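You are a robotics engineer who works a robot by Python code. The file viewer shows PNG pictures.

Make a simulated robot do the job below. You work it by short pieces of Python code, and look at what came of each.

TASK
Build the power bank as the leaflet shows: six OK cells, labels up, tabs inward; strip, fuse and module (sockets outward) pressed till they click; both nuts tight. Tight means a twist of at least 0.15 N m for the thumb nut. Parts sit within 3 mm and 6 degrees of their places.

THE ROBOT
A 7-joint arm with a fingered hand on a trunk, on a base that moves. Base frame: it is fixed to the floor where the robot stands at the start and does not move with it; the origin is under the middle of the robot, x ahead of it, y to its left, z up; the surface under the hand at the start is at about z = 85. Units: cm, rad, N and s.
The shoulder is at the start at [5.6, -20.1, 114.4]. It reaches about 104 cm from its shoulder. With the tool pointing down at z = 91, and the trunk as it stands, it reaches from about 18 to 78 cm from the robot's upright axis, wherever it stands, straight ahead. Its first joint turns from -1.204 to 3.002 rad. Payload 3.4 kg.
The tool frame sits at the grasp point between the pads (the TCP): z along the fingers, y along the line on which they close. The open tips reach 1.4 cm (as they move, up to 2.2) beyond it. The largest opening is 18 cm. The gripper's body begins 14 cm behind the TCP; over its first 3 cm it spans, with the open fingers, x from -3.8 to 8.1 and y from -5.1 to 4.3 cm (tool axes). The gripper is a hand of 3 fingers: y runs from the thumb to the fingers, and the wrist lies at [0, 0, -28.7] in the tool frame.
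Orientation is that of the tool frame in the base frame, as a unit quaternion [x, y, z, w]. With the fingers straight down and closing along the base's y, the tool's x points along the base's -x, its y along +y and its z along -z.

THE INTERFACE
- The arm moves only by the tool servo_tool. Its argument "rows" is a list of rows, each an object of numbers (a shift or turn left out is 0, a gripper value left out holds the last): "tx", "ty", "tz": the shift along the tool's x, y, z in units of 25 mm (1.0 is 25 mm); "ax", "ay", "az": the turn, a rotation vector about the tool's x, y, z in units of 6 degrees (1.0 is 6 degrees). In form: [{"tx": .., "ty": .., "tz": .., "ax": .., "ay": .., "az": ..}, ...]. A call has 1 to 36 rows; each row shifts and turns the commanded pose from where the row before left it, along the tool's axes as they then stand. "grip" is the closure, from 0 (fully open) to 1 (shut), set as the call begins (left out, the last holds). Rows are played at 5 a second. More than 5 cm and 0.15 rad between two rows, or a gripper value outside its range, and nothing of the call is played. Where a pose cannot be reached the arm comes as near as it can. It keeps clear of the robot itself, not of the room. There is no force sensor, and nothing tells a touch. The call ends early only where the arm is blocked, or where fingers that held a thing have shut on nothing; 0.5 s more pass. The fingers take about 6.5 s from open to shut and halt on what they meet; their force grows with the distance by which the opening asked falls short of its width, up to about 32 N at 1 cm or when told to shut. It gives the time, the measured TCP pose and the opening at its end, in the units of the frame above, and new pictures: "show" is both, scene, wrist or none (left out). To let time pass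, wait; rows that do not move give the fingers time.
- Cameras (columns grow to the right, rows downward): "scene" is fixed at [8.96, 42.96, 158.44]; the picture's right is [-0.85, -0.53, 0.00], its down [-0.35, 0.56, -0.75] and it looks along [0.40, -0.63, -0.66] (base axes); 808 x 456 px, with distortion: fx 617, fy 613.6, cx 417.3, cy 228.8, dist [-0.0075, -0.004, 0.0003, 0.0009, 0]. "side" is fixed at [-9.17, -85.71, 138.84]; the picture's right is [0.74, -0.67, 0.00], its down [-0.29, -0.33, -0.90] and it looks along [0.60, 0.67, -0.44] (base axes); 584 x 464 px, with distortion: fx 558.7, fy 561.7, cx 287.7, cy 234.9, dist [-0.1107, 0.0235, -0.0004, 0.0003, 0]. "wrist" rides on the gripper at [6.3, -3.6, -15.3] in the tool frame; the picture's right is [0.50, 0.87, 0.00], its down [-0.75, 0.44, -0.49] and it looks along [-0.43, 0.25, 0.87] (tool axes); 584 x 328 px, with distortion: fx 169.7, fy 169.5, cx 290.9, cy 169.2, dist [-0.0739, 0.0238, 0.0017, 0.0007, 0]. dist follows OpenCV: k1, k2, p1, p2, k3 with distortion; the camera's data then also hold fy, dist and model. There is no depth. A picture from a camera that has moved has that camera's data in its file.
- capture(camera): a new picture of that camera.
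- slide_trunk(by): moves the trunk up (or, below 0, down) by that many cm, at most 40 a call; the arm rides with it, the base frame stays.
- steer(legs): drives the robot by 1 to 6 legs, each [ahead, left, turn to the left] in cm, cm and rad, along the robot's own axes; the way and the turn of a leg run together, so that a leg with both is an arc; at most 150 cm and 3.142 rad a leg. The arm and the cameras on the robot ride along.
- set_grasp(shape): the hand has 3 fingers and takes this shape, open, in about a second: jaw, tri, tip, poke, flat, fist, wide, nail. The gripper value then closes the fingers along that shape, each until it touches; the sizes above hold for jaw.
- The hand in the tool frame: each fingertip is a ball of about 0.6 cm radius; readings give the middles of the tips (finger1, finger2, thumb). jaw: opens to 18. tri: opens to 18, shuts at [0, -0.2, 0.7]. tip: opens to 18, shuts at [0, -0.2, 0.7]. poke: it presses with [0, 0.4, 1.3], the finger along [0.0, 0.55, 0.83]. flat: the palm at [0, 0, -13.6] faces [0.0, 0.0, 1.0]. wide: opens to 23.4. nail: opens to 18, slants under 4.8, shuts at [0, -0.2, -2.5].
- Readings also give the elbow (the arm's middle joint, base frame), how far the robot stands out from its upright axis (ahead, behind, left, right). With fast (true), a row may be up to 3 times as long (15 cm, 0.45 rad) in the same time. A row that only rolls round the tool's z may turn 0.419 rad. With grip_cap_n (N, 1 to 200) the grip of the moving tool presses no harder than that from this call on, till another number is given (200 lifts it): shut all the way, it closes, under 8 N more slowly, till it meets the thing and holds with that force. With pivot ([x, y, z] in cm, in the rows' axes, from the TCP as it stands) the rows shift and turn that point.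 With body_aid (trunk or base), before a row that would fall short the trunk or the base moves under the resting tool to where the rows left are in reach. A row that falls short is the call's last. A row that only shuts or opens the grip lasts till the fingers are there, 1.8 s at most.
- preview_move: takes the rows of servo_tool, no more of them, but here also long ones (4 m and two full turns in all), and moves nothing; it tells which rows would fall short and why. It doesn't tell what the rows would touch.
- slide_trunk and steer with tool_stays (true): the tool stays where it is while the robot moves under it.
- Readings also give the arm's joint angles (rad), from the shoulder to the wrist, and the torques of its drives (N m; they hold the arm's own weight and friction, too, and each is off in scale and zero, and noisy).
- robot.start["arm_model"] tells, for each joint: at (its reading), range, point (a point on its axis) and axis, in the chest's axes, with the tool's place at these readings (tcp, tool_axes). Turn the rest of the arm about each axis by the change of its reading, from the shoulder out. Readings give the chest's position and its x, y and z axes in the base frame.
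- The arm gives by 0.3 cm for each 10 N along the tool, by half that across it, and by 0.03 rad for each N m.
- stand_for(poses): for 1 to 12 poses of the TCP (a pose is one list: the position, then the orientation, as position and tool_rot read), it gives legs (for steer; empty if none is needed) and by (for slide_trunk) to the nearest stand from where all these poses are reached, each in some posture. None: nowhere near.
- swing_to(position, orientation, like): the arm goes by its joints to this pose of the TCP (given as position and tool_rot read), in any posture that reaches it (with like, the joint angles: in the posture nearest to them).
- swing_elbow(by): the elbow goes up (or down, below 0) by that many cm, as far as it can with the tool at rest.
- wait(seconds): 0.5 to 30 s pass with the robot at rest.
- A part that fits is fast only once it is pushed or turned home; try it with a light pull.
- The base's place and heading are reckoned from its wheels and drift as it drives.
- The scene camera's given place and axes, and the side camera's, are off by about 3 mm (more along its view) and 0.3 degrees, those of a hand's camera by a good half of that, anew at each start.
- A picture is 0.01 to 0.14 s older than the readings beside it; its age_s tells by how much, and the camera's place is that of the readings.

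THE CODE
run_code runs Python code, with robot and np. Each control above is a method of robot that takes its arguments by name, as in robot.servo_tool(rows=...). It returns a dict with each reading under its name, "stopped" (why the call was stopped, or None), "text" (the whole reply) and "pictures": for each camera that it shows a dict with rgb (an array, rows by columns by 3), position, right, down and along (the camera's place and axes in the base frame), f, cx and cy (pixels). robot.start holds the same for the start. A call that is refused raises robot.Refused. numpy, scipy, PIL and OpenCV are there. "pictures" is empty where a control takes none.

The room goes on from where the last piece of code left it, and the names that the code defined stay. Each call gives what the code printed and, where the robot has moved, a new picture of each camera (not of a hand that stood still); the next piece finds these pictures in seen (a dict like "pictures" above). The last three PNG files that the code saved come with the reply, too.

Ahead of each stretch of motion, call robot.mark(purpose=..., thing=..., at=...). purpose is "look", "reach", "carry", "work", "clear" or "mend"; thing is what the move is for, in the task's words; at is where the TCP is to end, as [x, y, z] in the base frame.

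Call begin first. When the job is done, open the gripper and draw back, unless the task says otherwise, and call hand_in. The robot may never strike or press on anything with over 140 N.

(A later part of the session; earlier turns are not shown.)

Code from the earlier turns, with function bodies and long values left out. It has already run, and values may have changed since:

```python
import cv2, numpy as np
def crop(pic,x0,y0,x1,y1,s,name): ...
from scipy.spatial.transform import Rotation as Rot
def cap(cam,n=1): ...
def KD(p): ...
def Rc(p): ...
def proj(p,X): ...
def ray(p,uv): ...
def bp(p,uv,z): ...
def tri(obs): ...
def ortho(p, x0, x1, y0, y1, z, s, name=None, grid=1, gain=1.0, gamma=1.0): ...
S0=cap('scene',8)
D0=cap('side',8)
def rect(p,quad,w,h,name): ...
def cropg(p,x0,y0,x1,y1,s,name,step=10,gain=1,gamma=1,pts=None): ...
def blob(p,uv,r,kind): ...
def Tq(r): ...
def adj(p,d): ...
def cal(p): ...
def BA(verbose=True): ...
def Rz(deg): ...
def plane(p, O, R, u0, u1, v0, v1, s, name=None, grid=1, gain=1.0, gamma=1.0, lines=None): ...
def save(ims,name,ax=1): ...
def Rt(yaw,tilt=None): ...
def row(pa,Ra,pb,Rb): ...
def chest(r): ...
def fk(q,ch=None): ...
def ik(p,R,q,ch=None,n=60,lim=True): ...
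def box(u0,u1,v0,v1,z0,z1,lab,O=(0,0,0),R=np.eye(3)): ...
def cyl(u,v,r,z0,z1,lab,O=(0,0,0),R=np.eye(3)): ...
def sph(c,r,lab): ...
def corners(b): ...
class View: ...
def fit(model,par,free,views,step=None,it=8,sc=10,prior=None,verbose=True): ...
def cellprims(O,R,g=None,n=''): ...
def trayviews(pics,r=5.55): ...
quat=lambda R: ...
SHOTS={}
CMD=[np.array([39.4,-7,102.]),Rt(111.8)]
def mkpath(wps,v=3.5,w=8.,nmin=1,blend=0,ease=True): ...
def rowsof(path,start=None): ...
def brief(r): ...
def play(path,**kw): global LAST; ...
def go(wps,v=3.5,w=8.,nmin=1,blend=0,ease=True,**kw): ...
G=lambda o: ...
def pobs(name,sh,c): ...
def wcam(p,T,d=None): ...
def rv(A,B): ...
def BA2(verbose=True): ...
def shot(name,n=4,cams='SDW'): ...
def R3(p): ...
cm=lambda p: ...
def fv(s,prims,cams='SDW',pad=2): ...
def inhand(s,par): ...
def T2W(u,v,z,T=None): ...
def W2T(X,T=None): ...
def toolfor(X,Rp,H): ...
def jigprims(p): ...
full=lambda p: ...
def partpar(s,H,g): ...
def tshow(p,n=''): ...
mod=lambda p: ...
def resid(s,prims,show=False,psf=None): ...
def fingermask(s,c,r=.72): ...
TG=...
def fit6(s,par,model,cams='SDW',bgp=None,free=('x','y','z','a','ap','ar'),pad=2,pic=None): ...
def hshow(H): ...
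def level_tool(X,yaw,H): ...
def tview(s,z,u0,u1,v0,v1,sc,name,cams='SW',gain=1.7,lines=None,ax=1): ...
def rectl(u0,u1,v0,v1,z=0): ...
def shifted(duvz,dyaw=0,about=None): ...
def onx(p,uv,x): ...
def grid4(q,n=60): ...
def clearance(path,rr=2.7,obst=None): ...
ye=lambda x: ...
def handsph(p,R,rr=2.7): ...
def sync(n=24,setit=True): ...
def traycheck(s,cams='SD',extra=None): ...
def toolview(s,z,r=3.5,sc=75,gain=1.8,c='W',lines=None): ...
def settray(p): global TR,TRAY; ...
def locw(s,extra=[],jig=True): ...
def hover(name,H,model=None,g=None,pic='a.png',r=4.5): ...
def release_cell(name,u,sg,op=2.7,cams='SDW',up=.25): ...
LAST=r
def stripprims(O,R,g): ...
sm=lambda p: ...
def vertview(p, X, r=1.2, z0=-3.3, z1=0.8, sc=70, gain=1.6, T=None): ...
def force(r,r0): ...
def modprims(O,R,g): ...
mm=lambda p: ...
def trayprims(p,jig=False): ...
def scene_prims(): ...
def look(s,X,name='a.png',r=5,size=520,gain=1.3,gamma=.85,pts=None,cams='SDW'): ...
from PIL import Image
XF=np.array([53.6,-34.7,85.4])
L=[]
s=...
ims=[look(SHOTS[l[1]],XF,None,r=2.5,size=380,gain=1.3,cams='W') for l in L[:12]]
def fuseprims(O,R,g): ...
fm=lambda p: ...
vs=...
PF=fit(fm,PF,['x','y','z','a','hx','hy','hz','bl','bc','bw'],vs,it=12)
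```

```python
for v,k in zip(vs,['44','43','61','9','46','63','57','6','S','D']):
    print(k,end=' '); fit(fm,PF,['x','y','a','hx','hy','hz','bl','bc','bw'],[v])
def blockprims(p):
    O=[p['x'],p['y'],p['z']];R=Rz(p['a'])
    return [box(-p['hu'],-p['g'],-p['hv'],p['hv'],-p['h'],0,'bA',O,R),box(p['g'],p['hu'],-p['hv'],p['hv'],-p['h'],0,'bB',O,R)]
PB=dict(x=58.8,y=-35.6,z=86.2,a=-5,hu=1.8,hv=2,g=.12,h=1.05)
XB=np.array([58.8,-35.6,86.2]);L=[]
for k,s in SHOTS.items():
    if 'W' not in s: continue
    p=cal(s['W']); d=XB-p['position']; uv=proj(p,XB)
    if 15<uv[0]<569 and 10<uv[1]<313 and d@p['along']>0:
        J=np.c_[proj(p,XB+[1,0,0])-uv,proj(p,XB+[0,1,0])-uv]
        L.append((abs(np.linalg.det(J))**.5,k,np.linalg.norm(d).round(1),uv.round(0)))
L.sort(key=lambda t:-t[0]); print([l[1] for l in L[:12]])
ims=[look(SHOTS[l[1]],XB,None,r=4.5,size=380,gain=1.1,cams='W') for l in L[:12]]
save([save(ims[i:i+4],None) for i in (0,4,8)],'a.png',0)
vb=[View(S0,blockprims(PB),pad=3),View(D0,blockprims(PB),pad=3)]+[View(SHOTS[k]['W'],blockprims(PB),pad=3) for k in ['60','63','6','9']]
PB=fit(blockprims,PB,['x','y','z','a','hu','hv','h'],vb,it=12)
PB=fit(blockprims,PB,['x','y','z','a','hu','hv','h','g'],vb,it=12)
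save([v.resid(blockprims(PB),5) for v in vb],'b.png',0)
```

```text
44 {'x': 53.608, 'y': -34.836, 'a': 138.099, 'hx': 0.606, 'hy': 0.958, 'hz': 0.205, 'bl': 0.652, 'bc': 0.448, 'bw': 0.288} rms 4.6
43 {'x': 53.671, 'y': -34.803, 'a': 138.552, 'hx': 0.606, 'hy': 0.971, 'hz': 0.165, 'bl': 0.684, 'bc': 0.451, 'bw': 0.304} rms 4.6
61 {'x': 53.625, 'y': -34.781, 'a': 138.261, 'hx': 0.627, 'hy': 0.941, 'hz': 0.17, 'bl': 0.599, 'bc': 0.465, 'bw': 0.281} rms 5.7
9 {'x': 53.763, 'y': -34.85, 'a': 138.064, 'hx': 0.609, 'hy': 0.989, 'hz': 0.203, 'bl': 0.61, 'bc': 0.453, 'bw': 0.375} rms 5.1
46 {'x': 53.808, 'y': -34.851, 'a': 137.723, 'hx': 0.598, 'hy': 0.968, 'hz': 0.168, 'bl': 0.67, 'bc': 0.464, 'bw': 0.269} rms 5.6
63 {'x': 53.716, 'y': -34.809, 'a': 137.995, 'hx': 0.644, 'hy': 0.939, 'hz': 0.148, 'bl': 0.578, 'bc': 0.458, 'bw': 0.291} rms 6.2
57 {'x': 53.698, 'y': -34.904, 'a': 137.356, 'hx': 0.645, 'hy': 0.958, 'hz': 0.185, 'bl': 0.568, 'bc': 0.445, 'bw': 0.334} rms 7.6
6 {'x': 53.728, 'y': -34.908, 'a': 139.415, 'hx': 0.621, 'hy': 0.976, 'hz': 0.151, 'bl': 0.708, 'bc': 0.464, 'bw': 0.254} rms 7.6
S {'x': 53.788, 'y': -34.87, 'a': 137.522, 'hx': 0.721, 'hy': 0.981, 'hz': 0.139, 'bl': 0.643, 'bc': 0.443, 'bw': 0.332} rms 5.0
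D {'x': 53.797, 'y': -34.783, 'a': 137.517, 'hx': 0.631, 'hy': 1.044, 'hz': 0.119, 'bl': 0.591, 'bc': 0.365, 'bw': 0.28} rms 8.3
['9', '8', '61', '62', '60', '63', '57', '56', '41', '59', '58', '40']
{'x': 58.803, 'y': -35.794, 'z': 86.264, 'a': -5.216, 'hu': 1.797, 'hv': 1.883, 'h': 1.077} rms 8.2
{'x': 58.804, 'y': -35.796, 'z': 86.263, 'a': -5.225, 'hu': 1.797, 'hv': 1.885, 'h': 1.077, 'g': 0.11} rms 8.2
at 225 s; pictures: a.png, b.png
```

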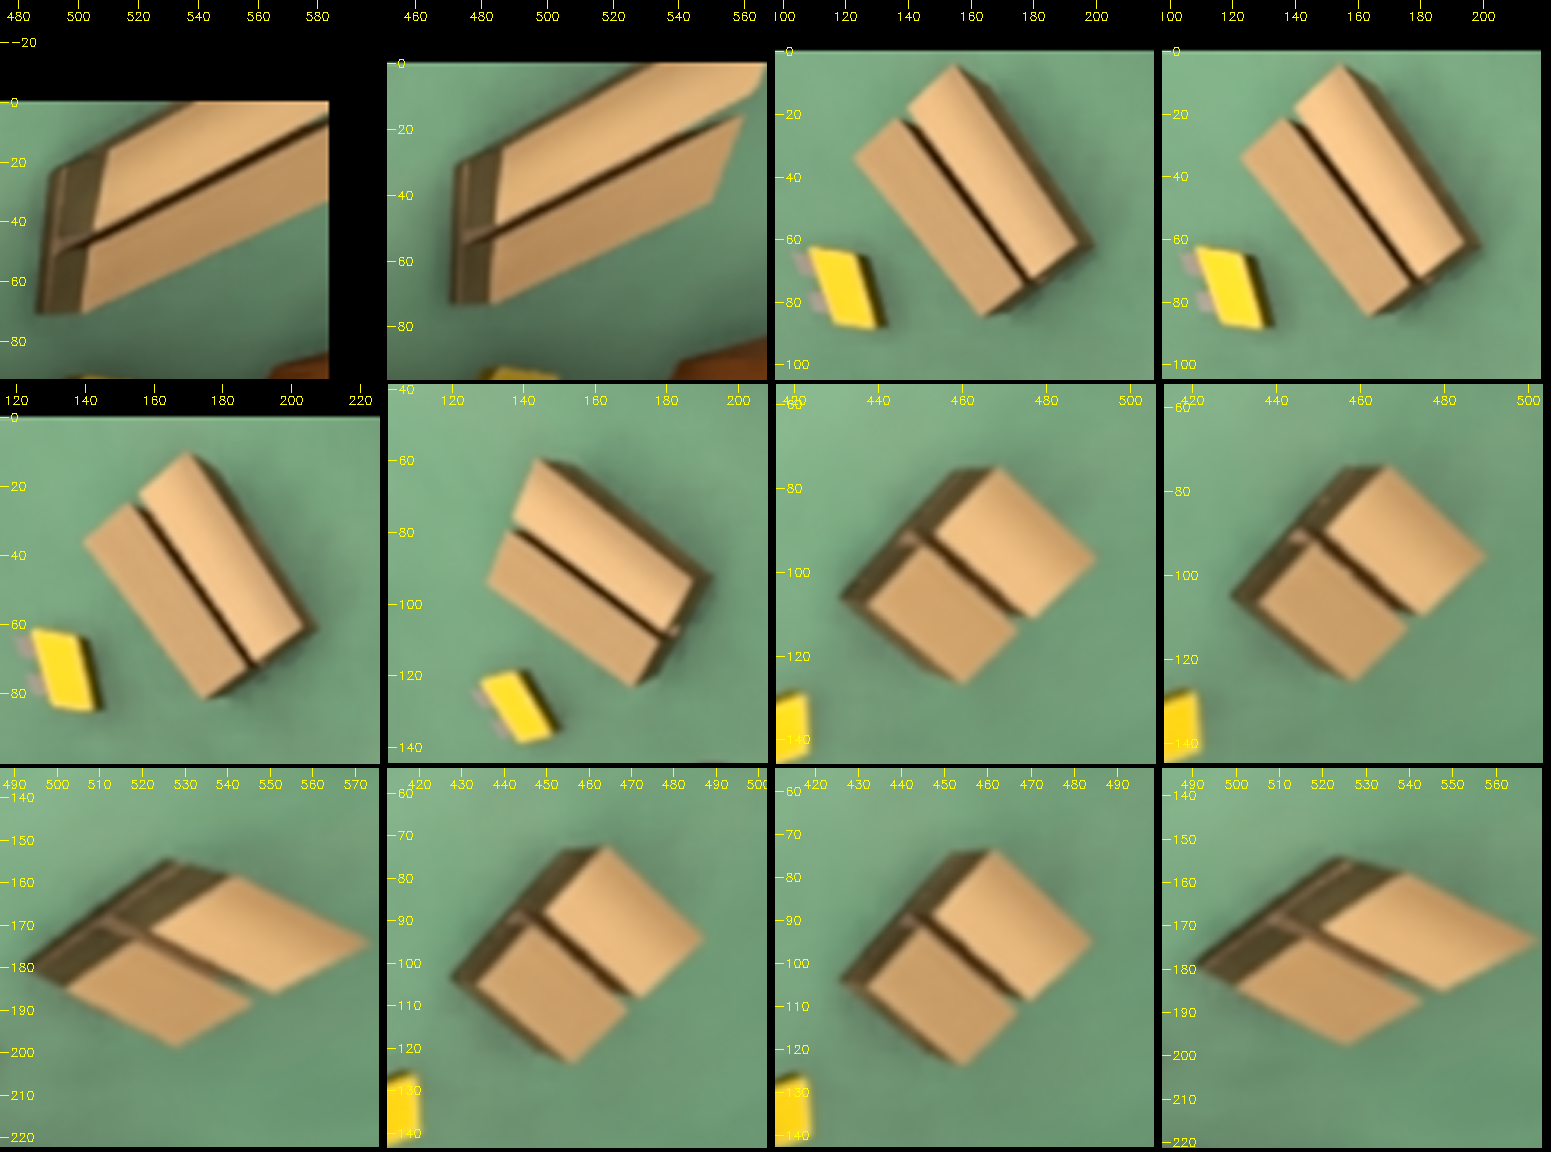

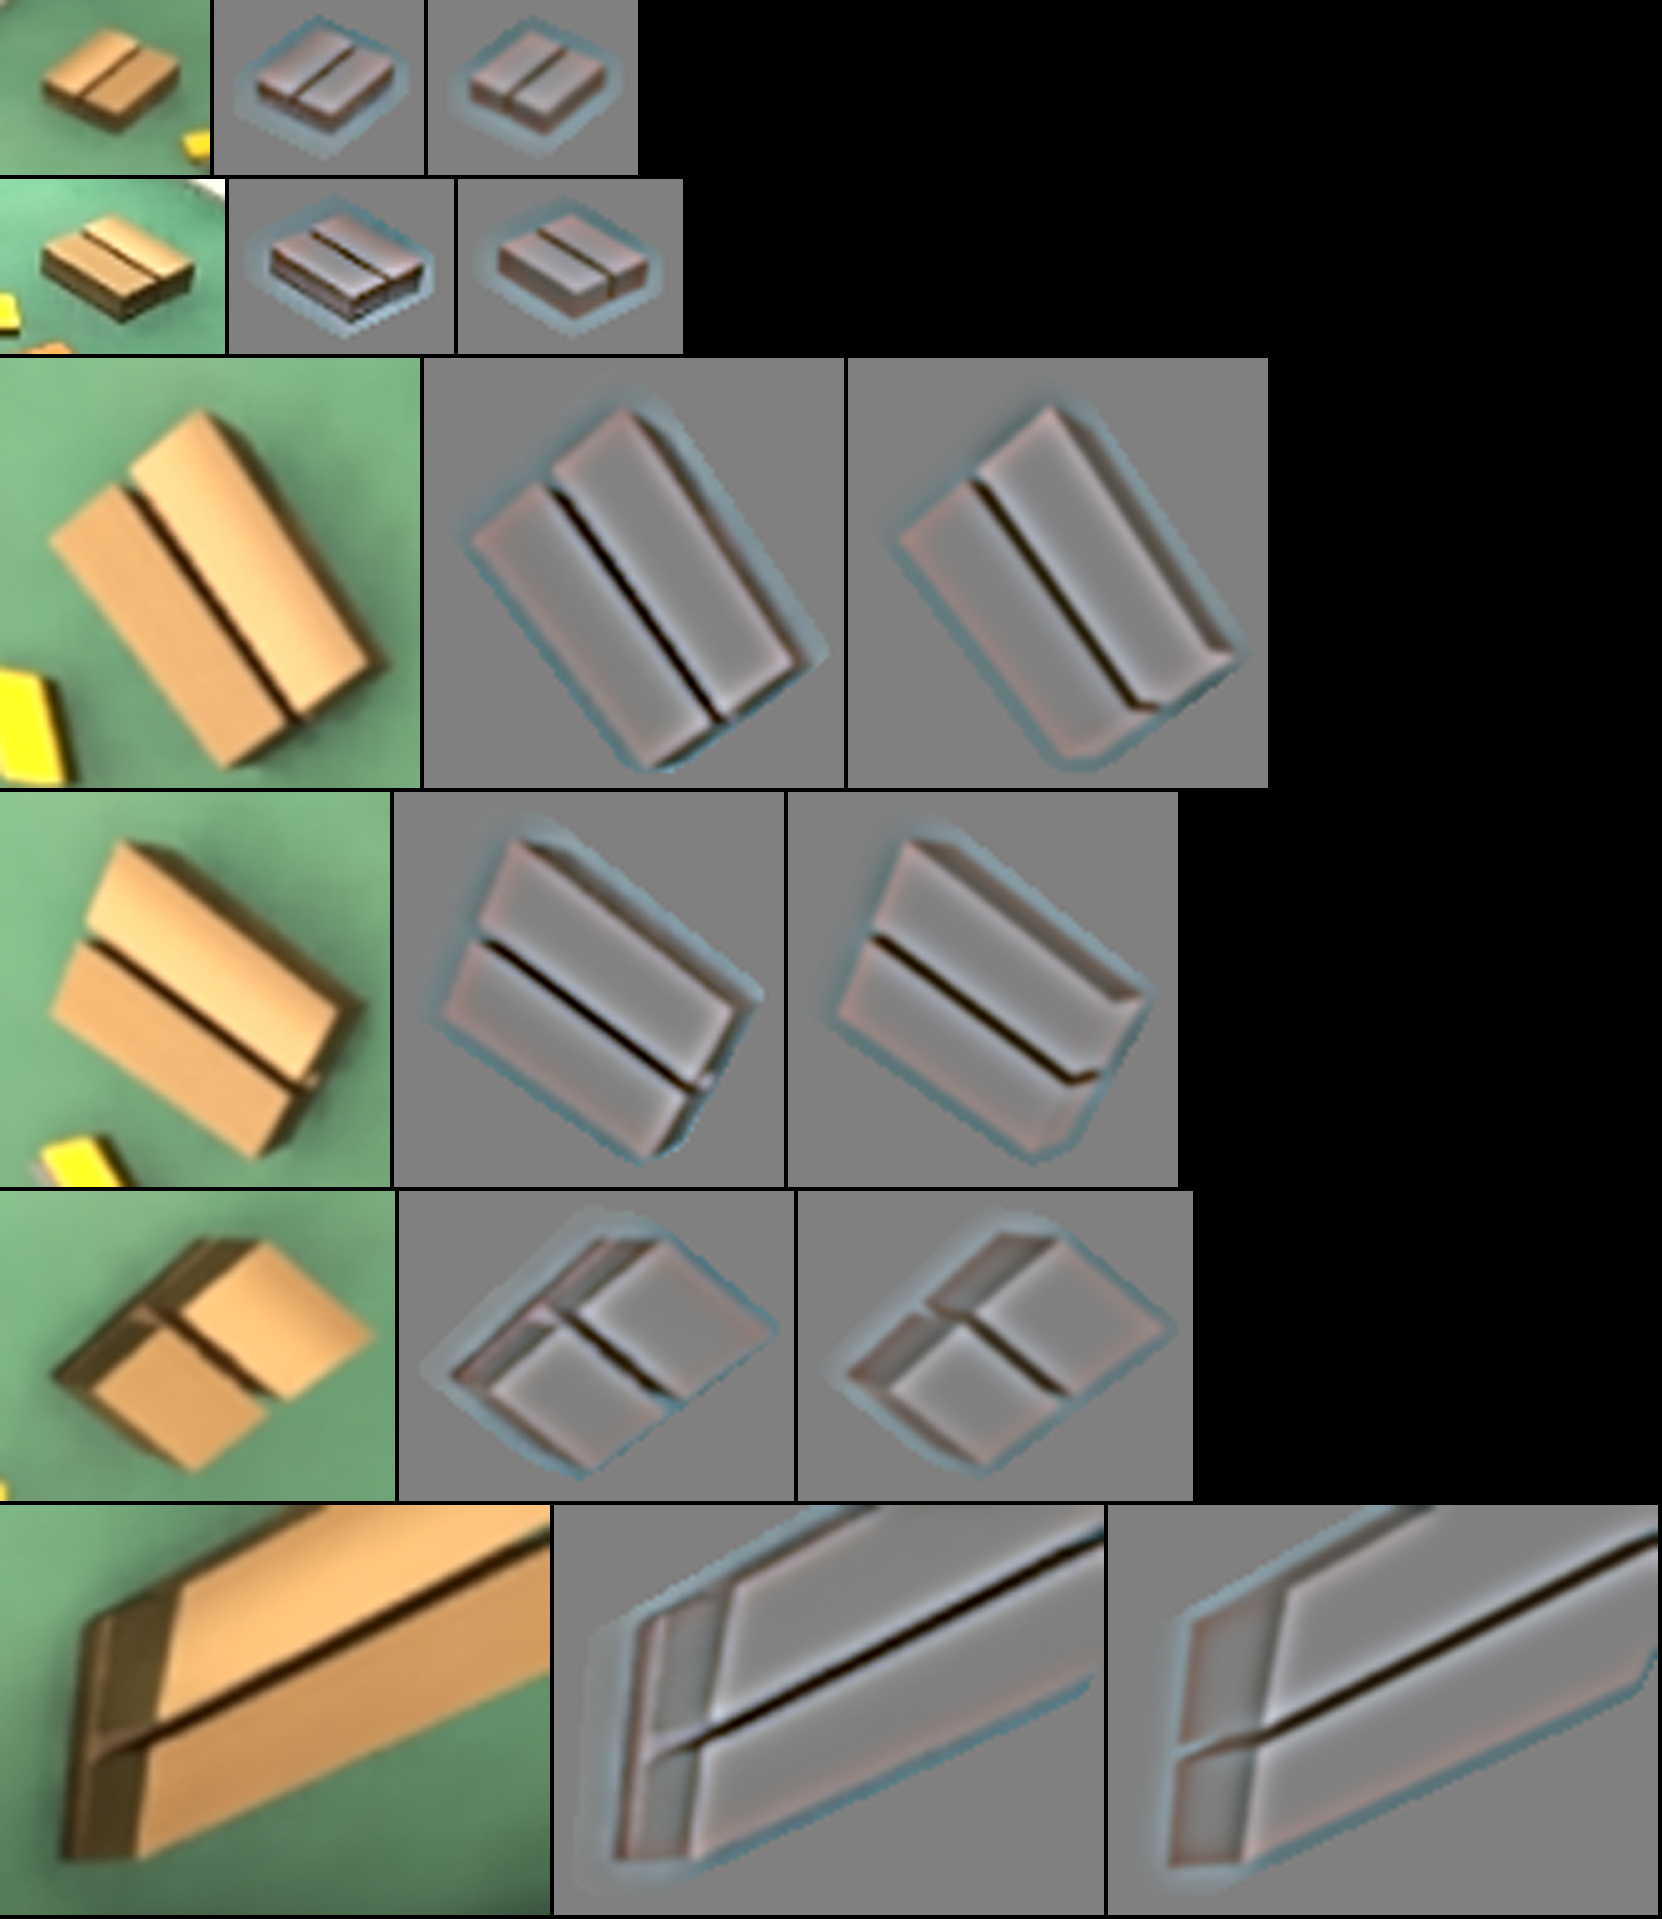

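```python
def blockprims(p):
    O=[p['x'],p['y'],p['z']];R=Rz(p['a'])
    return [box(-p['hu'],-p['g'],-p['hv'],p['hv'],-p['h1'],0,'bA',O,R),box(p['g'],p['hu'],-p['hv'],p['hv'],-p['h1'],0,'bB',O,R),box(-p['hu'],p['hu'],-p['hv'],p['hv'],-p['h'],-p['h1'],'bC',O,R)]
PB.update(y=-35.68,hv=2.0,h1=.75)
vb=[View(S0,blockprims(PB),pad=3),View(D0,blockprims(PB),pad=3)]+[View(SHOTS[k]['W'],blockprims(PB),pad=3) for k in ['60','63','6','9','57','41']]
PB=fit(blockprims,PB,['x','y','z','a'],vb,it=12)
PB=fit(blockprims,PB,['x','y','z','a','hu','hv','h','h1','g'],vb,it=12)
for v in vb: fit(blockprims,PB,['x','y','a','hu','hv','g','h1','h'],[v])
for k,s in SHOTS.items():
    try: print(k,s['TT'][0].round(2),'op',s['r']['opening'] if 'opening' in s['r'] else None,np.round(s['r']['fingertips'],2).tolist())
    except Exception as e: print(k,e)
print(LAST['text'])
```

```text
797, 'y': -35.942, 'a': -5.138, 'hu': 1.821, 'hv': 2.001, 'g': 0.09, 'h1': 0.557, 'h': 1.07} rms 4.0
{'x': 58.778, 'y': -35.961, 'a': -5.064, 'hu': 1.8, 'hv': 2.01, 'g': 0.14, 'h1': 0.564, 'h': 1.096} rms 3.7
{'x': 58.798, 'y': -35.926, 'a': -5.211, 'hu': 1.805, 'hv': 2.01, 'g': 0.107, 'h1': 0.624, 'h': 1.108} rms 3.9
{'x': 58.777, 'y': -35.972, 'a': -5.068, 'hu': 1.79, 'hv': 2.016, 'g': 0.107, 'h1': 0.592, 'h': 1.08} rms 3.6
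{'x': 58.711, 'y': -35.96, 'a': -5.35, 'hu': 1.78, 'hv': 2.043, 'g': 0.145, 'h1': 0.93, 'h': 1.06} rms 3.4
0 [ 39.65 -19.98 110.77] op None [[8.31, 4.79, 0.71], [-8.24, 4.76, 0.65], [-0.02, -9.61, 0.69]]
1 [ 39.39  -7.02 102.  ] op None [[8.31, 4.79, 0.71], [-8.24, 4.76, 0.65], [-0.02, -9.61, 0.69]]
2 [38.96 -5.21 89.54] op None [[2.3, 1.4, 0.73], [-2.34, 1.3, 0.7], [-0.04, -2.75, 0.76]]
2b 'TT'
3 [43.84 -6.25 86.5 ] op None [[2.3, 1.4, 0.73], [-2.34, 1.3, 0.7], [-0.04, -2.75, 0.76]]
4 [43.83 -6.25 86.4 ] op None [[1.23, 0.77, 0.67], [-1.34, 0.72, 0.66], [-0.02, -0.75, 0.59]]
5 [ 47.29 -16.26  88.93] op None [[1.23, 0.73, 0.66], [-1.27, 0.8, 0.65], [-0.02, -0.75, 0.59]]
6 [ 47.3  -16.14  88.5 ] op None [[1.23, 0.73, 0.66], [-1.27, 0.8, 0.65], [-0.02, -0.75, 0.59]]
7 [ 47.3  -16.16  88.39] op None [[2.12, 1.23, 0.83], [-2.11, 1.21, 0.67], [-0.07, -2.35, 0.7]]
8 [ 60.28 -15.32  87.75] op None [[2.51, 1.41, 0.76], [-2.5, 1.33, 0.66], [0.02, -2.9, 0.7]]
9 [ 60.2  -15.2   86.48] op None [[0.77, 0.86, 0.47], [-0.68, 0.85, 0.52], [-0.01, -1.73, 0.72]]
10 [ 49.31 -18.43  89.01] op None [[0.67, 0.82, 0.51], [-0.66, 0.76, 0.48], [-0.01, -1.73, 0.72]]
11 [ 49.34 -18.46  88.4 ] op None [[0.67, 0.82, 0.51], [-0.66, 0.76, 0.48], [-0.01, -1.73, 0.72]]
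12 [ 49.33 -18.45  88.58] op None [[1.99, 1.1, 0.77], [-2.01, 1.12, 0.7], [0.07, -2.04, 0.76]]
13 [61.87  1.99 93.22] op None [[2.34, 1.31, 0.64], [-2.23, 1.27, 0.79], [0.02, -2.56, 0.74]]
14 [78.96  2.98 87.83] op None [[2.34, 1.31, 0.64], [-2.23, 1.27, 0.79], [0.02, -2.56, 0.74]]
15 [78.76  2.54 86.42] op None [[0.54, 0.44, 0.56], [-0.63, 0.47, 0.5], [0.04, -1.85, 0.65]]
16 [ 44.88 -18.11  88.99] op None [[0.55, 0.45, 0.57], [-0.55, 0.45, 0.53], [-0.03, -1.93, 0.65]]
17 [ 44.95 -18.07  88.3 ] op None [[0.55, 0.45, 0.57], [-0.73, 0.4, 0.53], [-0.03, -1.93, 0.65]]
18 [ 44.94 -18.1   88.52] op None [[0.87, 0.68, 0.6], [-1.04, 0.56, 0.49], [-0.03, -1.93, 0.65]]
19 [70.54  2.29 87.7 ] op None [[2.19, 1.27, 0.63], [-2.25, 1.34, 0.84], [-0.05, -2.61, 0.8]]
20 [70.55  2.32 86.43] op None [[1.1, 0.65, 0.65], [-1.35, 0.66, 0.7], [0.01, -1.15, 0.58]]
21 [ 46.26 -25.61  88.85] op None [[1.05, 0.66, 0.73], [-1.34, 0.77, 0.74], [0.01, -1.15, 0.58]]
22 [ 46.15 -26.03  88.43] op None [[1.05, 0.66, 0.73], [-1.34, 0.77, 0.74], [0.01, -1.15, 0.58]]
23 [ 46.16 -25.92  88.53] op None [[1.87, 1.07, 0.71], [-1.92, 1.12, 0.66], [-0.02, -2.14, 0.63]]
24 [39.59  6.92 87.78] op None [[2.25, 1.28, 0.68], [-2.24, 1.29, 0.71], [-0.04, -2.57, 0.72]]
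25 [39.92  6.87 86.4 ] op None [[0.57, 0.72, 0.51], [-0.45, 0.71, 0.58], [0.0, -1.75, 0.72]]
26 [ 43.18 -23.52  88.93] op None [[0.59, 0.6, 0.5], [-0.45, 0.6, 0.51], [-0.05, -1.78, 0.63]]
27 [ 43.05 -23.62  88.41] op None [[0.59, 0.6, 0.5], [-0.45, 0.6, 0.51], [-0.05, -1.78, 0.63]]
28 [ 43.06 -23.62  88.51] op None [[0.86, 0.83, 0.51], [-0.81, 0.75, 0.43], [0.0, -2.1, 0.72]]
29 [ 50.35 -11.62  87.91] op None [[1.72, 0.85, 0.71], [-1.73, 0.98, 0.71], [-0.06, -1.99, 0.66]]
30 [51.22 -9.29 87.13] op None [[1.78, 1.01, 0.74], [-1.73, 0.98, 0.71], [-0.06, -1.99, 0.66]]
31 [ 50.45 -11.69  87.39] op None [[1.71, 1.03, 0.72], [-1.73, 0.98, 0.71], [-0.06, -1.99, 0.66]]
32 [ 50.29 -10.31  86.66] op None [[3.3, 1.87, 0.71], [-3.32, 1.9, 0.66], [-0.04, -3.83, 0.69]]
33 [52.95 -8.85 86.71] op None [[2.8, 1.51, 0.71], [-2.77, 1.51, 0.57], [0.07, -3.11, 0.66]]
34 [ 53.01 -11.05  86.44] op None [[2.61, 1.46, 0.7], [-2.47, 1.47, 0.68], [0.02, -2.91, 0.73]]
35 [ 53.01 -11.06  86.43] op None [[1.31, 0.98, 0.56], [-0.88, 0.73, 0.49], [0.01, -1.6, 0.71]]
36 [ 52.01 -11.    86.49] op None [[1.99, 1.24, 0.65], [-1.99, 1.19, 0.7], [0.04, -2.41, 0.7]]
37 [ 52.01 -11.    86.5 ] op None [[0.56, 0.6, 0.32], [-0.42, 0.63, 0.49], [0.01, -1.89, 0.69]]
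38 [ 52.03 -11.02  87.65] op None [[0.56, 0.6, 0.32], [-0.24, 0.6, 0.53], [0.0, -1.76, 0.59]]
40 [ 52.12 -10.92  86.59] op None [[1.99, 1.19, 0.68], [-2.0, 1.22, 0.65], [0.0, -2.25, 0.73]]
41 [ 52.04 -11.01  86.39] op None [[0.8, 0.76, 0.47], [-0.86, 0.74, 0.43], [-0.1, -1.76, 0.78]]
42 [ 52.05 -11.03  87.57] op None [[0.55, 0.67, 0.55], [-0.71, 0.75, 0.44], [-0.1, -1.76, 0.78]]
43 [ 48.77 -24.3   88.96] op None [[0.55, 0.67, 0.55], [-0.56, 0.67, 0.55], [-0.1, -1.76, 0.78]]
44 [ 48.83 -24.26  88.43] op None [[0.55, 0.67, 0.55], [-0.56, 0.67, 0.55], [-0.1, -1.76, 0.78]]
45 [ 48.83 -24.25  88.6 ] op None [[0.9, 0.89, 0.45], [-0.88, 0.95, 0.47], [-0.02, -1.87, 0.65]]
46 [ 51.67 -18.99  93.34] op None [[0.96, 0.82, 0.44], [-0.88, 0.87, 0.53], [-0.02, -1.87, 0.65]]
47 [ 48.85 -24.25  88.53] op None [[1.0, 0.89, 0.65], [-0.88, 0.87, 0.53], [-0.02, -1.87, 0.65]]
48 [ 48.84 -24.22  88.58] op None [[1.68, 1.14, 0.7], [-1.61, 1.1, 0.69], [0.03, -2.16, 0.68]]
49 [59.18 -5.02 87.77] op None [[1.89, 1.11, 0.66], [-1.91, 1.08, 0.63], [0.03, -2.16, 0.68]]
50 [59.2  -5.01 86.69] op None [[1.34, 0.84, 0.71], [-1.15, 0.85, 0.69], [0.04, -1.23, 0.79]]
51 [ 46.68 -21.35  92.65] op None [[1.23, 0.56, 0.63], [-1.21, 0.62, 0.68], [0.08, -1.07, 0.62]]
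52 [ 47.14 -21.24  92.4 ] op None [[1.08, 0.55, 0.65], [-1.29, 0.7, 0.61], [0.08, -1.07, 0.62]]
53 [ 47.04 -21.14  92.19] op None [[1.08, 0.55, 0.65], [-1.29, 0.7, 0.61], [0.08, -1.07, 0.62]]
54 [ 47.06 -21.18  91.5 ] op None [[1.08, 0.55, 0.65], [-1.29, 0.7, 0.61], [0.08, -1.07, 0.62]]
55 [ 46.76 -21.13  91.56] op None [[1.8, 1.01, 0.63], [-1.68, 0.9, 0.72], [-0.05, -1.92, 0.71]]
56 [ 46.75 -21.6   89.21] op None [[0.68, 0.71, 0.57], [-0.76, 0.73, 0.63], [0.01, -1.4, 0.57]]
57 [ 46.68 -21.38  89.19] op None [[0.47, 0.77, 0.53], [-0.53, 0.77, 0.54], [0.01, -1.07, 0.58]]
58 [ 46.71 -21.54  89.76] op None [[0.44, 0.7, 0.61], [-0.54, 0.64, 0.59], [-0.03, -1.38, 0.72]]
59 [ 46.68 -21.55  89.53] op None [[1.87, 1.18, 0.84], [-1.83, 1.16, 0.68], [0.09, -2.05, 0.69]]
60 [ 62.32 -49.31  88.36] op None [[2.65, 1.44, 0.69], [-2.63, 1.38, 0.72], [0.01, -3.01, 0.72]]
61 [ 62.31 -49.28  86.83] op None [[0.88, 0.49, 0.4], [-0.18, 0.71, 0.59], [-0.05, -2.38, 0.75]]
62 [ 62.31 -49.28  86.83] op None [[2.67, 1.57, 0.7], [-2.69, 1.61, 0.75], [0.03, -3.15, 0.74]]
63 [ 61.3  -48.88  86.92] op None [[1.48, 0.98, 0.69], [-1.4, 0.88, 0.65], [-0.09, -1.58, 0.71]]
64 [ 41.38 -17.35  89.21] op None [[1.56, 0.98, 0.62], [-1.43, 0.86, 0.79], [-0.09, -1.58, 0.71]]
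65 [ 41.31 -17.33  88.41] op None [[1.59, 0.93, 0.67], [-1.41, 0.8, 0.75], [-0.09, -1.58, 0.71]]
66 [ 41.29 -17.32  88.8 ] op None [[2.13, 1.31, 0.74], [-2.18, 1.26, 0.75], [0.05, -2.82, 0.85]]
67 [ 41.27 -18.83  89.45] op None [[0.53, 0.45, 0.71], [-0.46, 0.45, 0.74], [0.04, -0.35, 0.7]]
68 [ 41.3  -17.56  88.65] op None [[1.56, 1.01, 0.69], [-1.56, 0.88, 0.65], [0.04, -1.64, 0.56]]
69 [ 41.21 -17.68  88.96] op None [[1.62, 0.89, 0.69], [-1.6, 0.77, 0.78], [0.09, -1.69, 0.69]]
70 [ 41.32 -17.44  89.08] op None [[1.98, 1.15, 0.68], [-1.9, 1.13, 0.7], [-0.03, -2.31, 0.69]]
71 [ 41.32 -17.44  89.08] op None [[1.98, 1.15, 0.68], [-1.9, 1.13, 0.7], [-0.03, -2.31, 0.69]]
time_s: 224.5
position: [41.29, -17.58, 89.08]
tool_rot: [-0.462, 0.887, 0.001, 0.0]
grip_width: 3.29
shape: jaw
fingertips: [[1.98, 1.15, 0.68], [-1.9, 1.13, 0.7], [-0.03, -2.31, 0.69]]
joint angles: [2.126, 0.939, -2.054, 2.121, -1.405, 1.346, 1.71]
joint torques: [15.81, -3.89, 8.19, 0.09, 0.73, -0.13, -0.13]
elbow: [28.45, -49.75, 125.69]
joints allow a turn about the tool's z of: [1.396, -4.712]
trunk travel left (down, up): [-26.7, 27.5]
robot x, y, heading: [0.1, -0.09, -0.002]
stands out: [52.3, 25.6, 23.8, 57.9]
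chest position: [3.42, -0.58, 116.16]
chest axes: [[0.9943, 0.0005, -0.1071], [0.0, 1.0, 0.0045], [0.1071, -0.0045, 0.9942]]
at 225 s; pictures: none, as the robot has not moved
```

```python
print({k:round(float(v),3) for k,v in PB.items()})
for v in vb: fit(blockprims,PB,['x','y','a','g'],[v])
a=[look(SHOTS[k],SHOTS[k]['TT'][0]+[0,0,-.3],None,r=5,size=560,gain=1.4) for k in ['3','32','60']]
save(a,'a.png',0)
```

```text
{'x': 58.789, 'y': -35.929, 'z': 86.257, 'a': -5.153, 'hu': 1.8, 'hv': 2.0, 'g': 0.107, 'h': 1.106, 'h1': 0.598}
{'x': 58.761, 'y': -35.845, 'a': -5.361, 'g': 0.098} rms 4.5
{'x': 58.781, 'y': -35.943, 'a': -5.139, 'g': 0.077} rms 7.5
{'x': 58.747, 'y': -35.907, 'a': -5.246, 'g': 0.09} rms 4.0
{'x': 58.799, 'y': -35.941, 'a': -5.175, 'g': 0.087} rms 4.3
{'x': 58.795, 'y': -35.957, 'a': -5.025, 'g': 0.123} rms 3.8
{'x': 58.799, 'y': -35.916, 'a': -5.23, 'g': 0.106} rms 3.9
{'x': 58.778, 'y': -35.963, 'a': -5.077, 'g': 0.107} rms 3.6
{'x': 58.706, 'y': -35.921, 'a': -5.333, 'g': 0.141} rms 4.2
at 225 s; pictures: a.png
```

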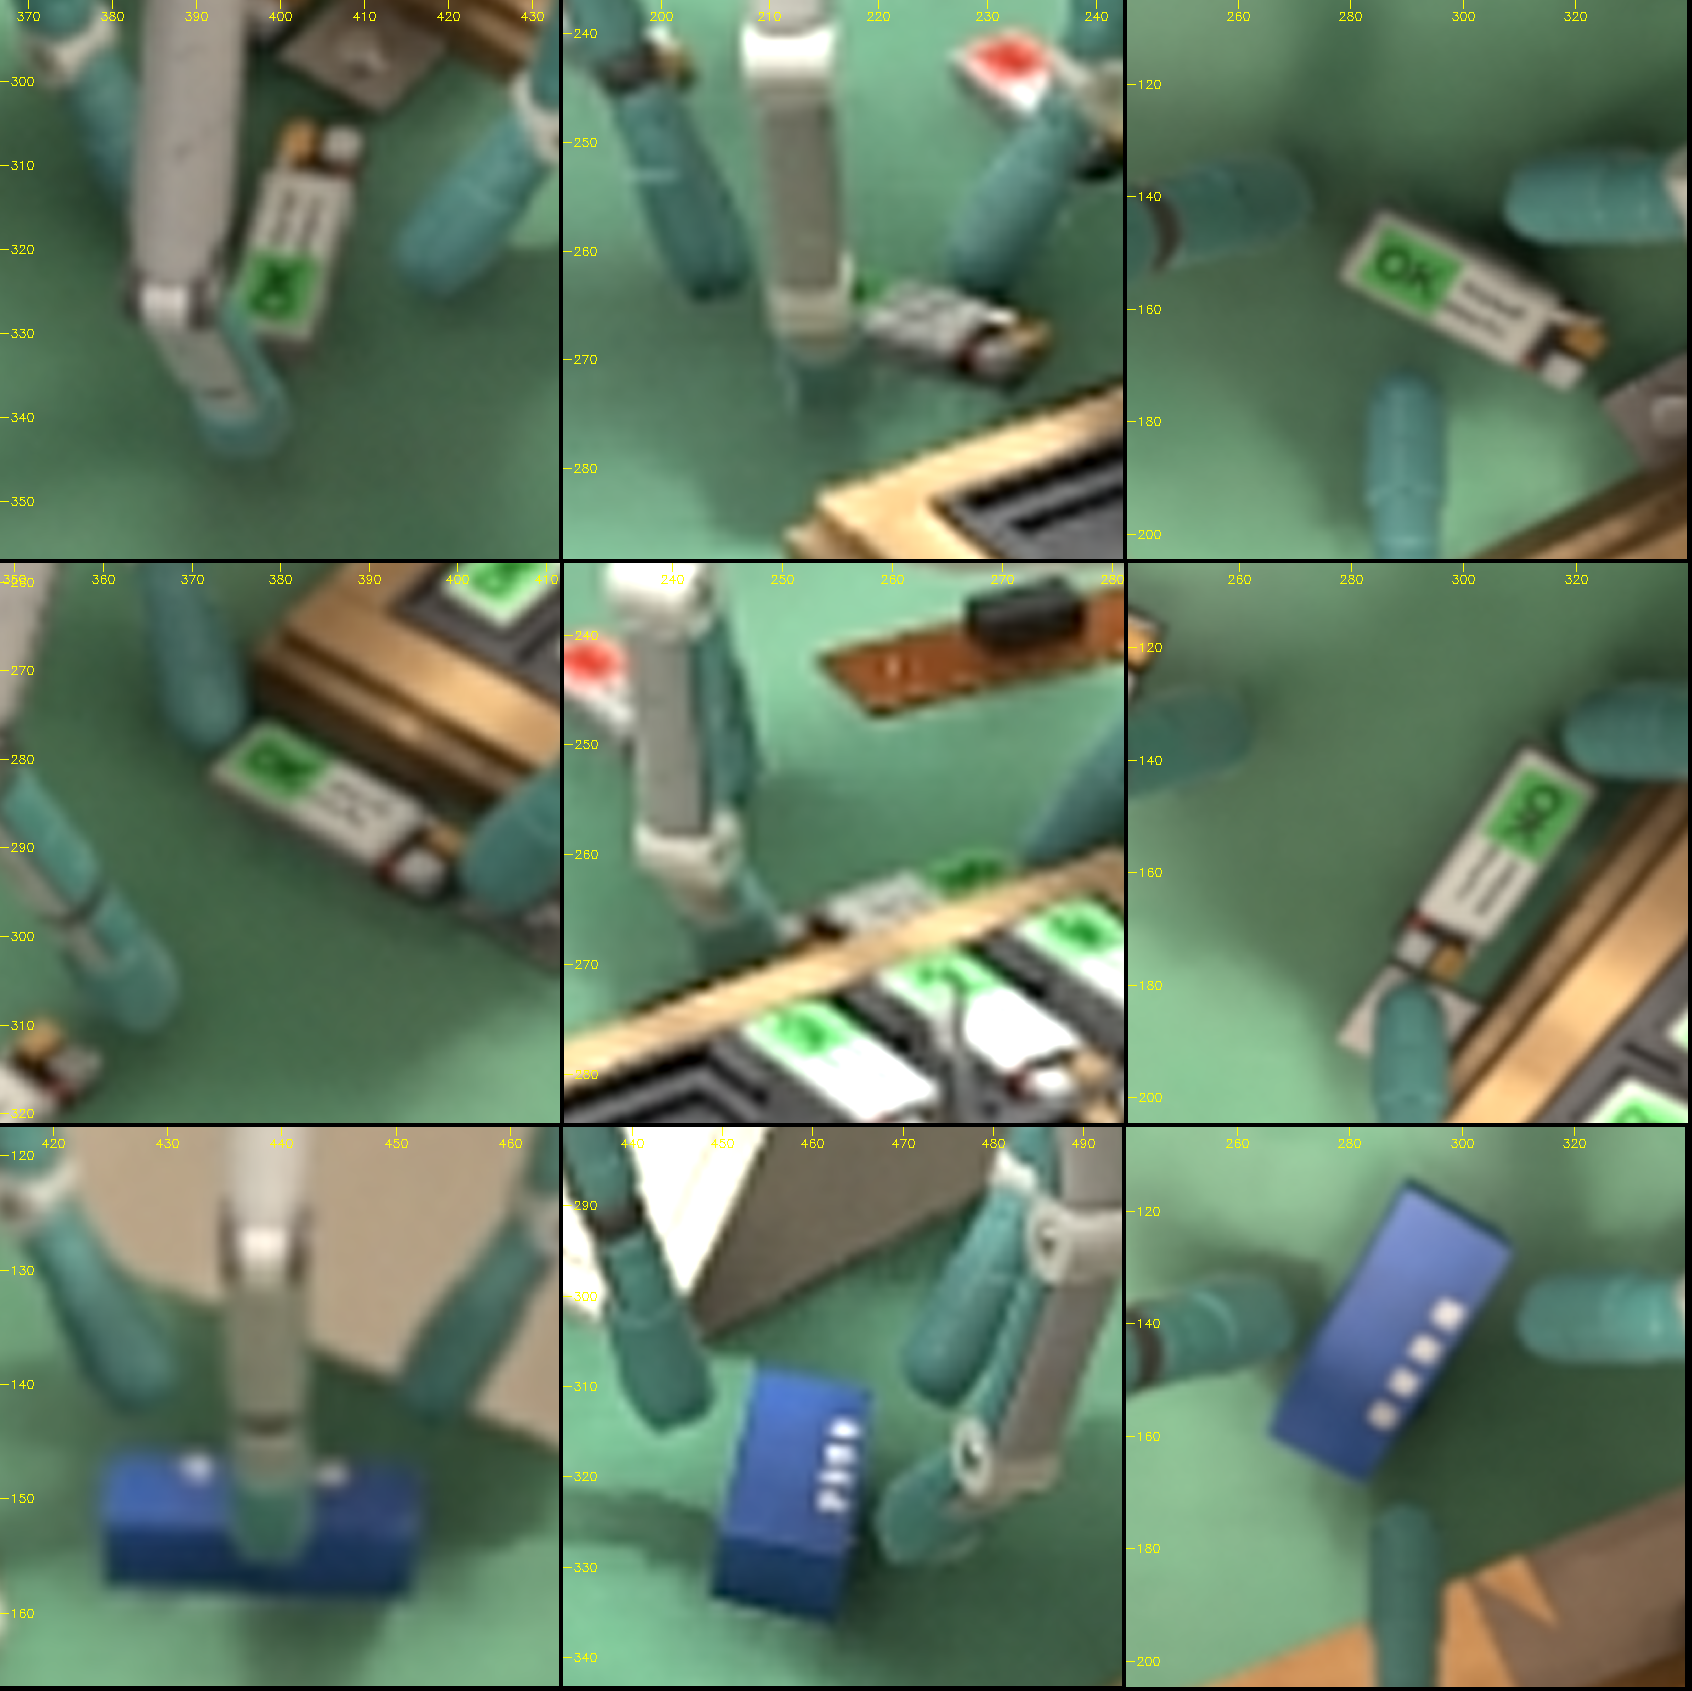

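```python
FG=dict(hx=.61,hy=.955,hz=.19,bl=.64,bc=.46,bw=.27)
PF.update(FG); PF.update(z=85.35)
PF=fit(fm,PF,'xya',vs,it=10)
for v in vs: fit(fm,PF,'xya',[v])
dirv=lambda a: np.array([np.cos(np.radians(a)),np.sin(np.radians(a)),0.])
bF=dirv(138.2); UB=dirv(PB['a']); VB=dirv(PB['a']+90); XB=np.array([PB['x'],PB['y'],PB['z']])
Rpick=Rt(48.2); Ppick=np.array([PF['x'],PF['y'],0])-.875*bF
def Rslot(th): return Rot.from_rotvec(-np.radians(th)*VB).as_matrix()@Rt(PB['a']+90)
print(Rslot(62)[:,2])
wps=[(CMD[0]+[0,0,4],None),(Ppick+[0,0,92.5],Rpick),(Ppick+[0,0,86.5],Rpick),(Ppick+[0,0,90],Rpick),(XB+[0,0,3],Rslot(62)),(XB+[0,0,1.5],Rslot(66))]
path=mkpath(wps,v=12,w=25)
print(len(path)); print(robot.preview_move(rows=rowsof(path))['text'])
```

```text
{'x': 53.663, 'y': -34.827, 'a': 138.413} rms 8.5
{'x': 53.613, 'y': -34.843, 'a': 138.473} rms 4.9
{'x': 53.662, 'y': -34.806, 'a': 138.867} rms 5.6
{'x': 53.614, 'y': -34.774, 'a': 138.115} rms 6.0
{'x': 53.751, 'y': -34.876, 'a': 137.515} rms 5.7
{'x': 53.801, 'y': -34.845, 'a': 137.961} rms 5.6
{'x': 53.724, 'y': -34.811, 'a': 138.199} rms 6.6
{'x': 53.693, 'y': -34.918, 'a': 137.482} rms 7.9
{'x': 53.728, 'y': -34.915, 'a': 137.759} rms 7.6
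{'x': 53.774, 'y': -34.859, 'a': 140.03} rms 5.5
{'x': 53.759, 'y': -34.815, 'a': 139.105} rms 9.5
[ 0.87937949 -0.07929791 -0.46947156]
8
would fall short: row 8 (row 8: joint 5 at its end (1 is at the shoulder); short by 1.0 cm and 0.07 rad; another posture of the arm reaches the last pose; with body_aid the robot looks for a place from which the rows are in reach)
fingertips at the last pose, as now bent (base frame): [[58.8, -38.0, 86.4], [59.1, -34.1, 86.4], [60.3, -36.1, 89.5]]
at 225 s; pictures: scene, wrist, side
```

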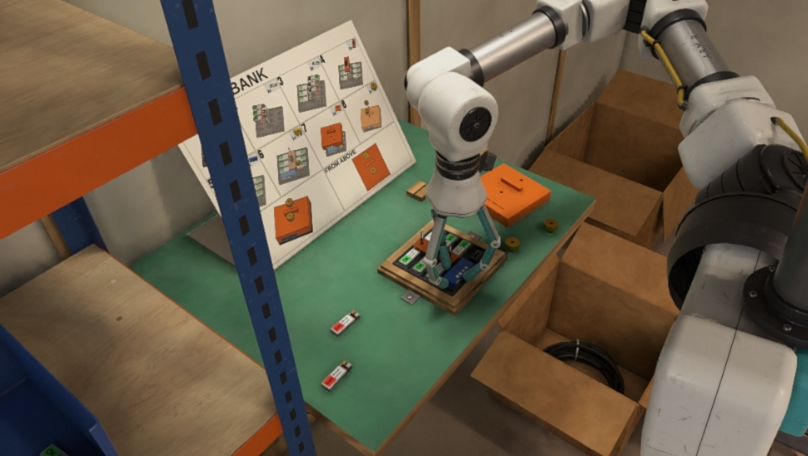

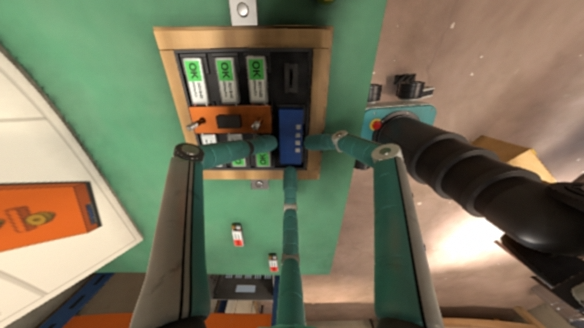

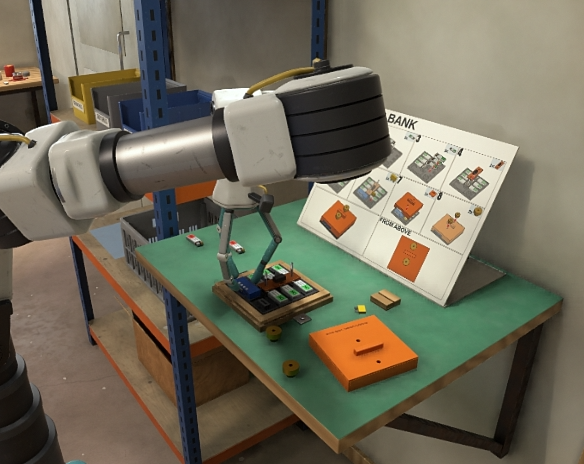

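```python
am=robot.start['arm_model']; print(am)
for th in (50,55,58,60,62,64):
    wps=[(CMD[0]+[0,0,4],None),(Ppick+[0,0,92.5],Rpick),(Ppick+[0,0,86.5],Rpick),(Ppick+[0,0,90],Rpick),(XB+[0,0,3],Rslot(th)),(XB+[-.5,0,1.5],Rslot(th))]
    path=mkpath(wps,v=4,w=8); print(th,robot.preview_move(rows=rowsof(path))['text'])
```

```text
{'at': [0.03438, 2.53561, 0.33301, 2.0101, -0.6264, 1.31388, 2.09754], 'range': [[-1.15192, 2.96706], [-0.40143, 2.56563], [-2.56563, 2.56563], [0.03491, 2.51327], [-2.86234, 2.86234], [-2.00713, 2.00713], [-3.00197, 3.00197]], 'point': [[1.71, -12.13, 0.08], [1.71, -19.62, 0.12], [1.36, -26.15, 9.63], [3.54, -40.54, 32.52], [14.53, -36.31, 33.49], [32.04, -18.88, 29.38], [32.72, -18.91, 23.92]], 'axis': [[-0.0005, -1.0, 0.0041], [-0.9993, 0.0004, -0.0368], [-0.0306, -0.5661, 0.8237], [-0.3461, 0.7791, 0.5226], [0.8617, 0.4843, -0.1514], [-0.4979, 0.8645, -0.0684], [0.1245, -0.0068, -0.9922]], 'slides': [False, False, False, False, False, False, False], 'tcp': [35.61, -19.07, 0.88], 'tool_axes': [[-0.9922, 0.0002, -0.1245], [0.0011, 1.0, -0.0068], [0.1245, -0.0068, -0.9922]]}
50 every row is in reach
fingertips at the last pose, as now bent (base frame): [[57.9, -37.9, 86.4], [58.3, -34.1, 86.4], [60.3, -36.1, 89.0]]
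55 every row is in reach
fingertips at the last pose, as now bent (base frame): [[58.0, -38.0, 86.4], [58.4, -34.1, 86.4], [60.2, -36.2, 89.2]]
58 every row is in reach
fingertips at the last pose, as now bent (base frame): [[58.1, -38.0, 86.4], [58.4, -34.1, 86.4], [60.1, -36.1, 89.3]]
60 every row is in reach
fingertips at the last pose, as now bent (base frame): [[58.2, -38.0, 86.4], [58.5, -34.1, 86.4], [60.0, -36.2, 89.4]]
62 every row is in reach
fingertips at the last pose, as now bent (base frame): [[58.2, -38.0, 86.4], [58.5, -34.1, 86.4], [60.0, -36.1, 89.4]]
64 every row is in reach
fingertips at the last pose, as now bent (base frame): [[58.2, -38.0, 86.4], [58.6, -34.1, 86.4], [59.9, -36.1, 89.5]]
at 225 s; pictures: scene, wrist, side
```

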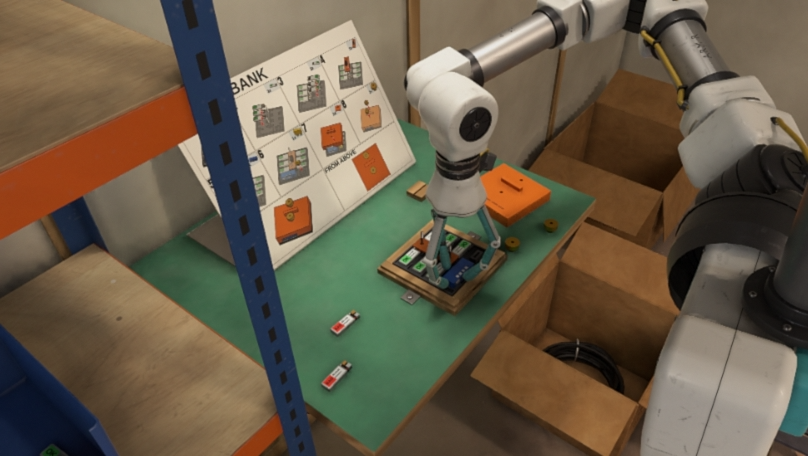

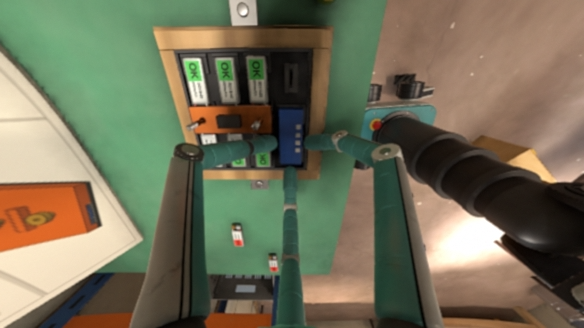

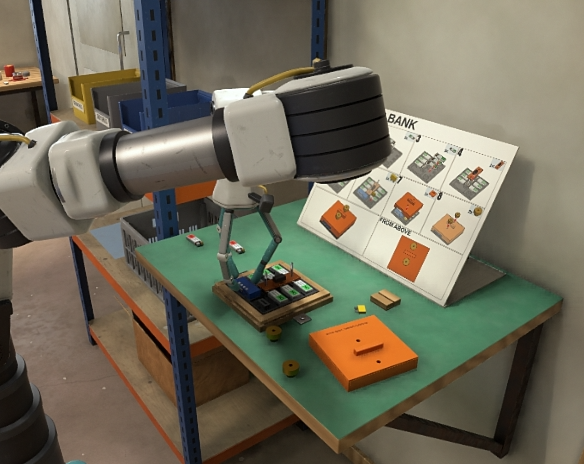

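```python
q=np.array(LAST['joint angles']); ch=chest(LAST)
for i,(p,R) in enumerate(path):
    q,e=ik(p,R,q,ch)
    if i%3==0 or i==len(path)-1: print(i,p.round(1),q.round(2),round(e,4),fk(q,ch)[2][3].round(1))
Ppick=np.array([53.72,-34.84,0])-.83*bF
wps=[(CMD[0]+[0,0,4.5],None,2.0),(Ppick+[-1,1.5,93],Rpick,4),(Ppick+[0,0,87.9],Rpick,2.5)]
pp=mkpath(wps,blend=.6)
for p,R in pp: print(p.round(2),W2T(p).round(2))
print(clearance(pp,2.3))
robot.mark(purpose='reach',thing='fuse',at=list(map(float,wps[-1][0])))
go(wps,blend=.6)
s=shot('72'); look(s,[53.9,-35.1,85.8],'a.png',r=5)
settray(traycheck(s,'SD'))
```

```text
0 [ 41.3 -17.4  90. ] [ 2.14  0.95 -2.05  2.11 -1.39  1.36  1.69] 0.0 [ 28.  -49.8 125.7]
3 [ 45.7 -23.5  92.9] [ 2.18  1.05 -2.05  1.96 -1.36  1.45  1.49] 0.0 [ 24.7 -52.2 125.1]
6 [ 52.6 -33.   92.6] [ 2.16  1.11 -2.07  1.68 -1.37  1.48  1.22] 0.0 [ 23.3 -53.3 123.7]
9 [ 54.3 -35.4  89.2] [ 2.1   1.11 -2.1   1.6  -1.39  1.42  1.16] 0.0 [ 23.8 -53.3 122.6]
12 [ 55.6 -35.6  89.8] [ 2.17  1.22 -2.1   1.89 -1.72  1.27  1.23] 0.0 [ 19.7 -55.4 122.1]
15 [ 57.1 -35.7  89.5] [ 2.17  1.36 -2.14  2.15 -2.17  1.11  1.32] 0.0001 [ 15.4 -57.2 119.6]
18 [ 58.5 -35.9  89.3] [ 2.07  1.48 -2.2   2.32 -2.78  0.95  1.46] 0.0 [ 11.5 -58.3 116.6]
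20 [ 58.3 -35.9  87.8] [ 1.8   1.5  -2.01  2.35 -2.86  0.92  1.52] 0.1359 [ 10.8 -58.4 115.3]
[ 41.31 -17.41  89.54] [-4.08  3.29  2.81]
[ 41.31 -17.41  90.92] [-4.08  3.29  4.19]
[ 41.38 -17.5   92.78] [-4.    3.2   6.05]
[ 42.7  -19.31  93.51] [-2.53  1.52  6.78]
[ 44.96 -22.41  93.4 ] [ 0.   -1.37  6.67]
[ 47.23 -25.51  93.29] [ 2.53 -4.25  6.57]
[ 49.49 -28.61  93.19] [ 5.06 -7.14  6.46]
[ 51.75 -31.71  93.08] [  7.59 -10.03   6.35]
[ 53.38 -33.96  92.22] [  9.41 -12.13   5.49]
[ 53.91 -34.75  90.07] [ 10.01 -12.87   3.34]
[ 54.23 -35.23  88.44] [ 10.38 -13.31   1.71]
[ 54.34 -35.39  87.9 ] [ 10.5  -13.46   1.17]
{'leaflet': (8.09, 11, 55), 'shelf': (25.17, 1, 39), 'wall': (26.04, 11, 76)}
t 227.5 pos [ 54.23 -35.46  87.76] err [-0.11 -0.07 -0.14] rot err [ 0.06  0.15 -0.04] w 3.51 tips [[2.1, 1.15, 0.71], [-1.89, 1.13, 0.72], [-0.01, -2.39, 0.68]] stopped None
   q [2.082, 1.105, -2.1, 1.618, -1.403, 1.407, 1.18] tau [16.17, -4.75, 9.45, -0.19, 0.63, -0.28, -0.15] chest z 116.1
tray moved by uv [-0.024 -0.089  0.   ] 0.13
at 227 s; pictures: scene, wrist, side, a.png
```

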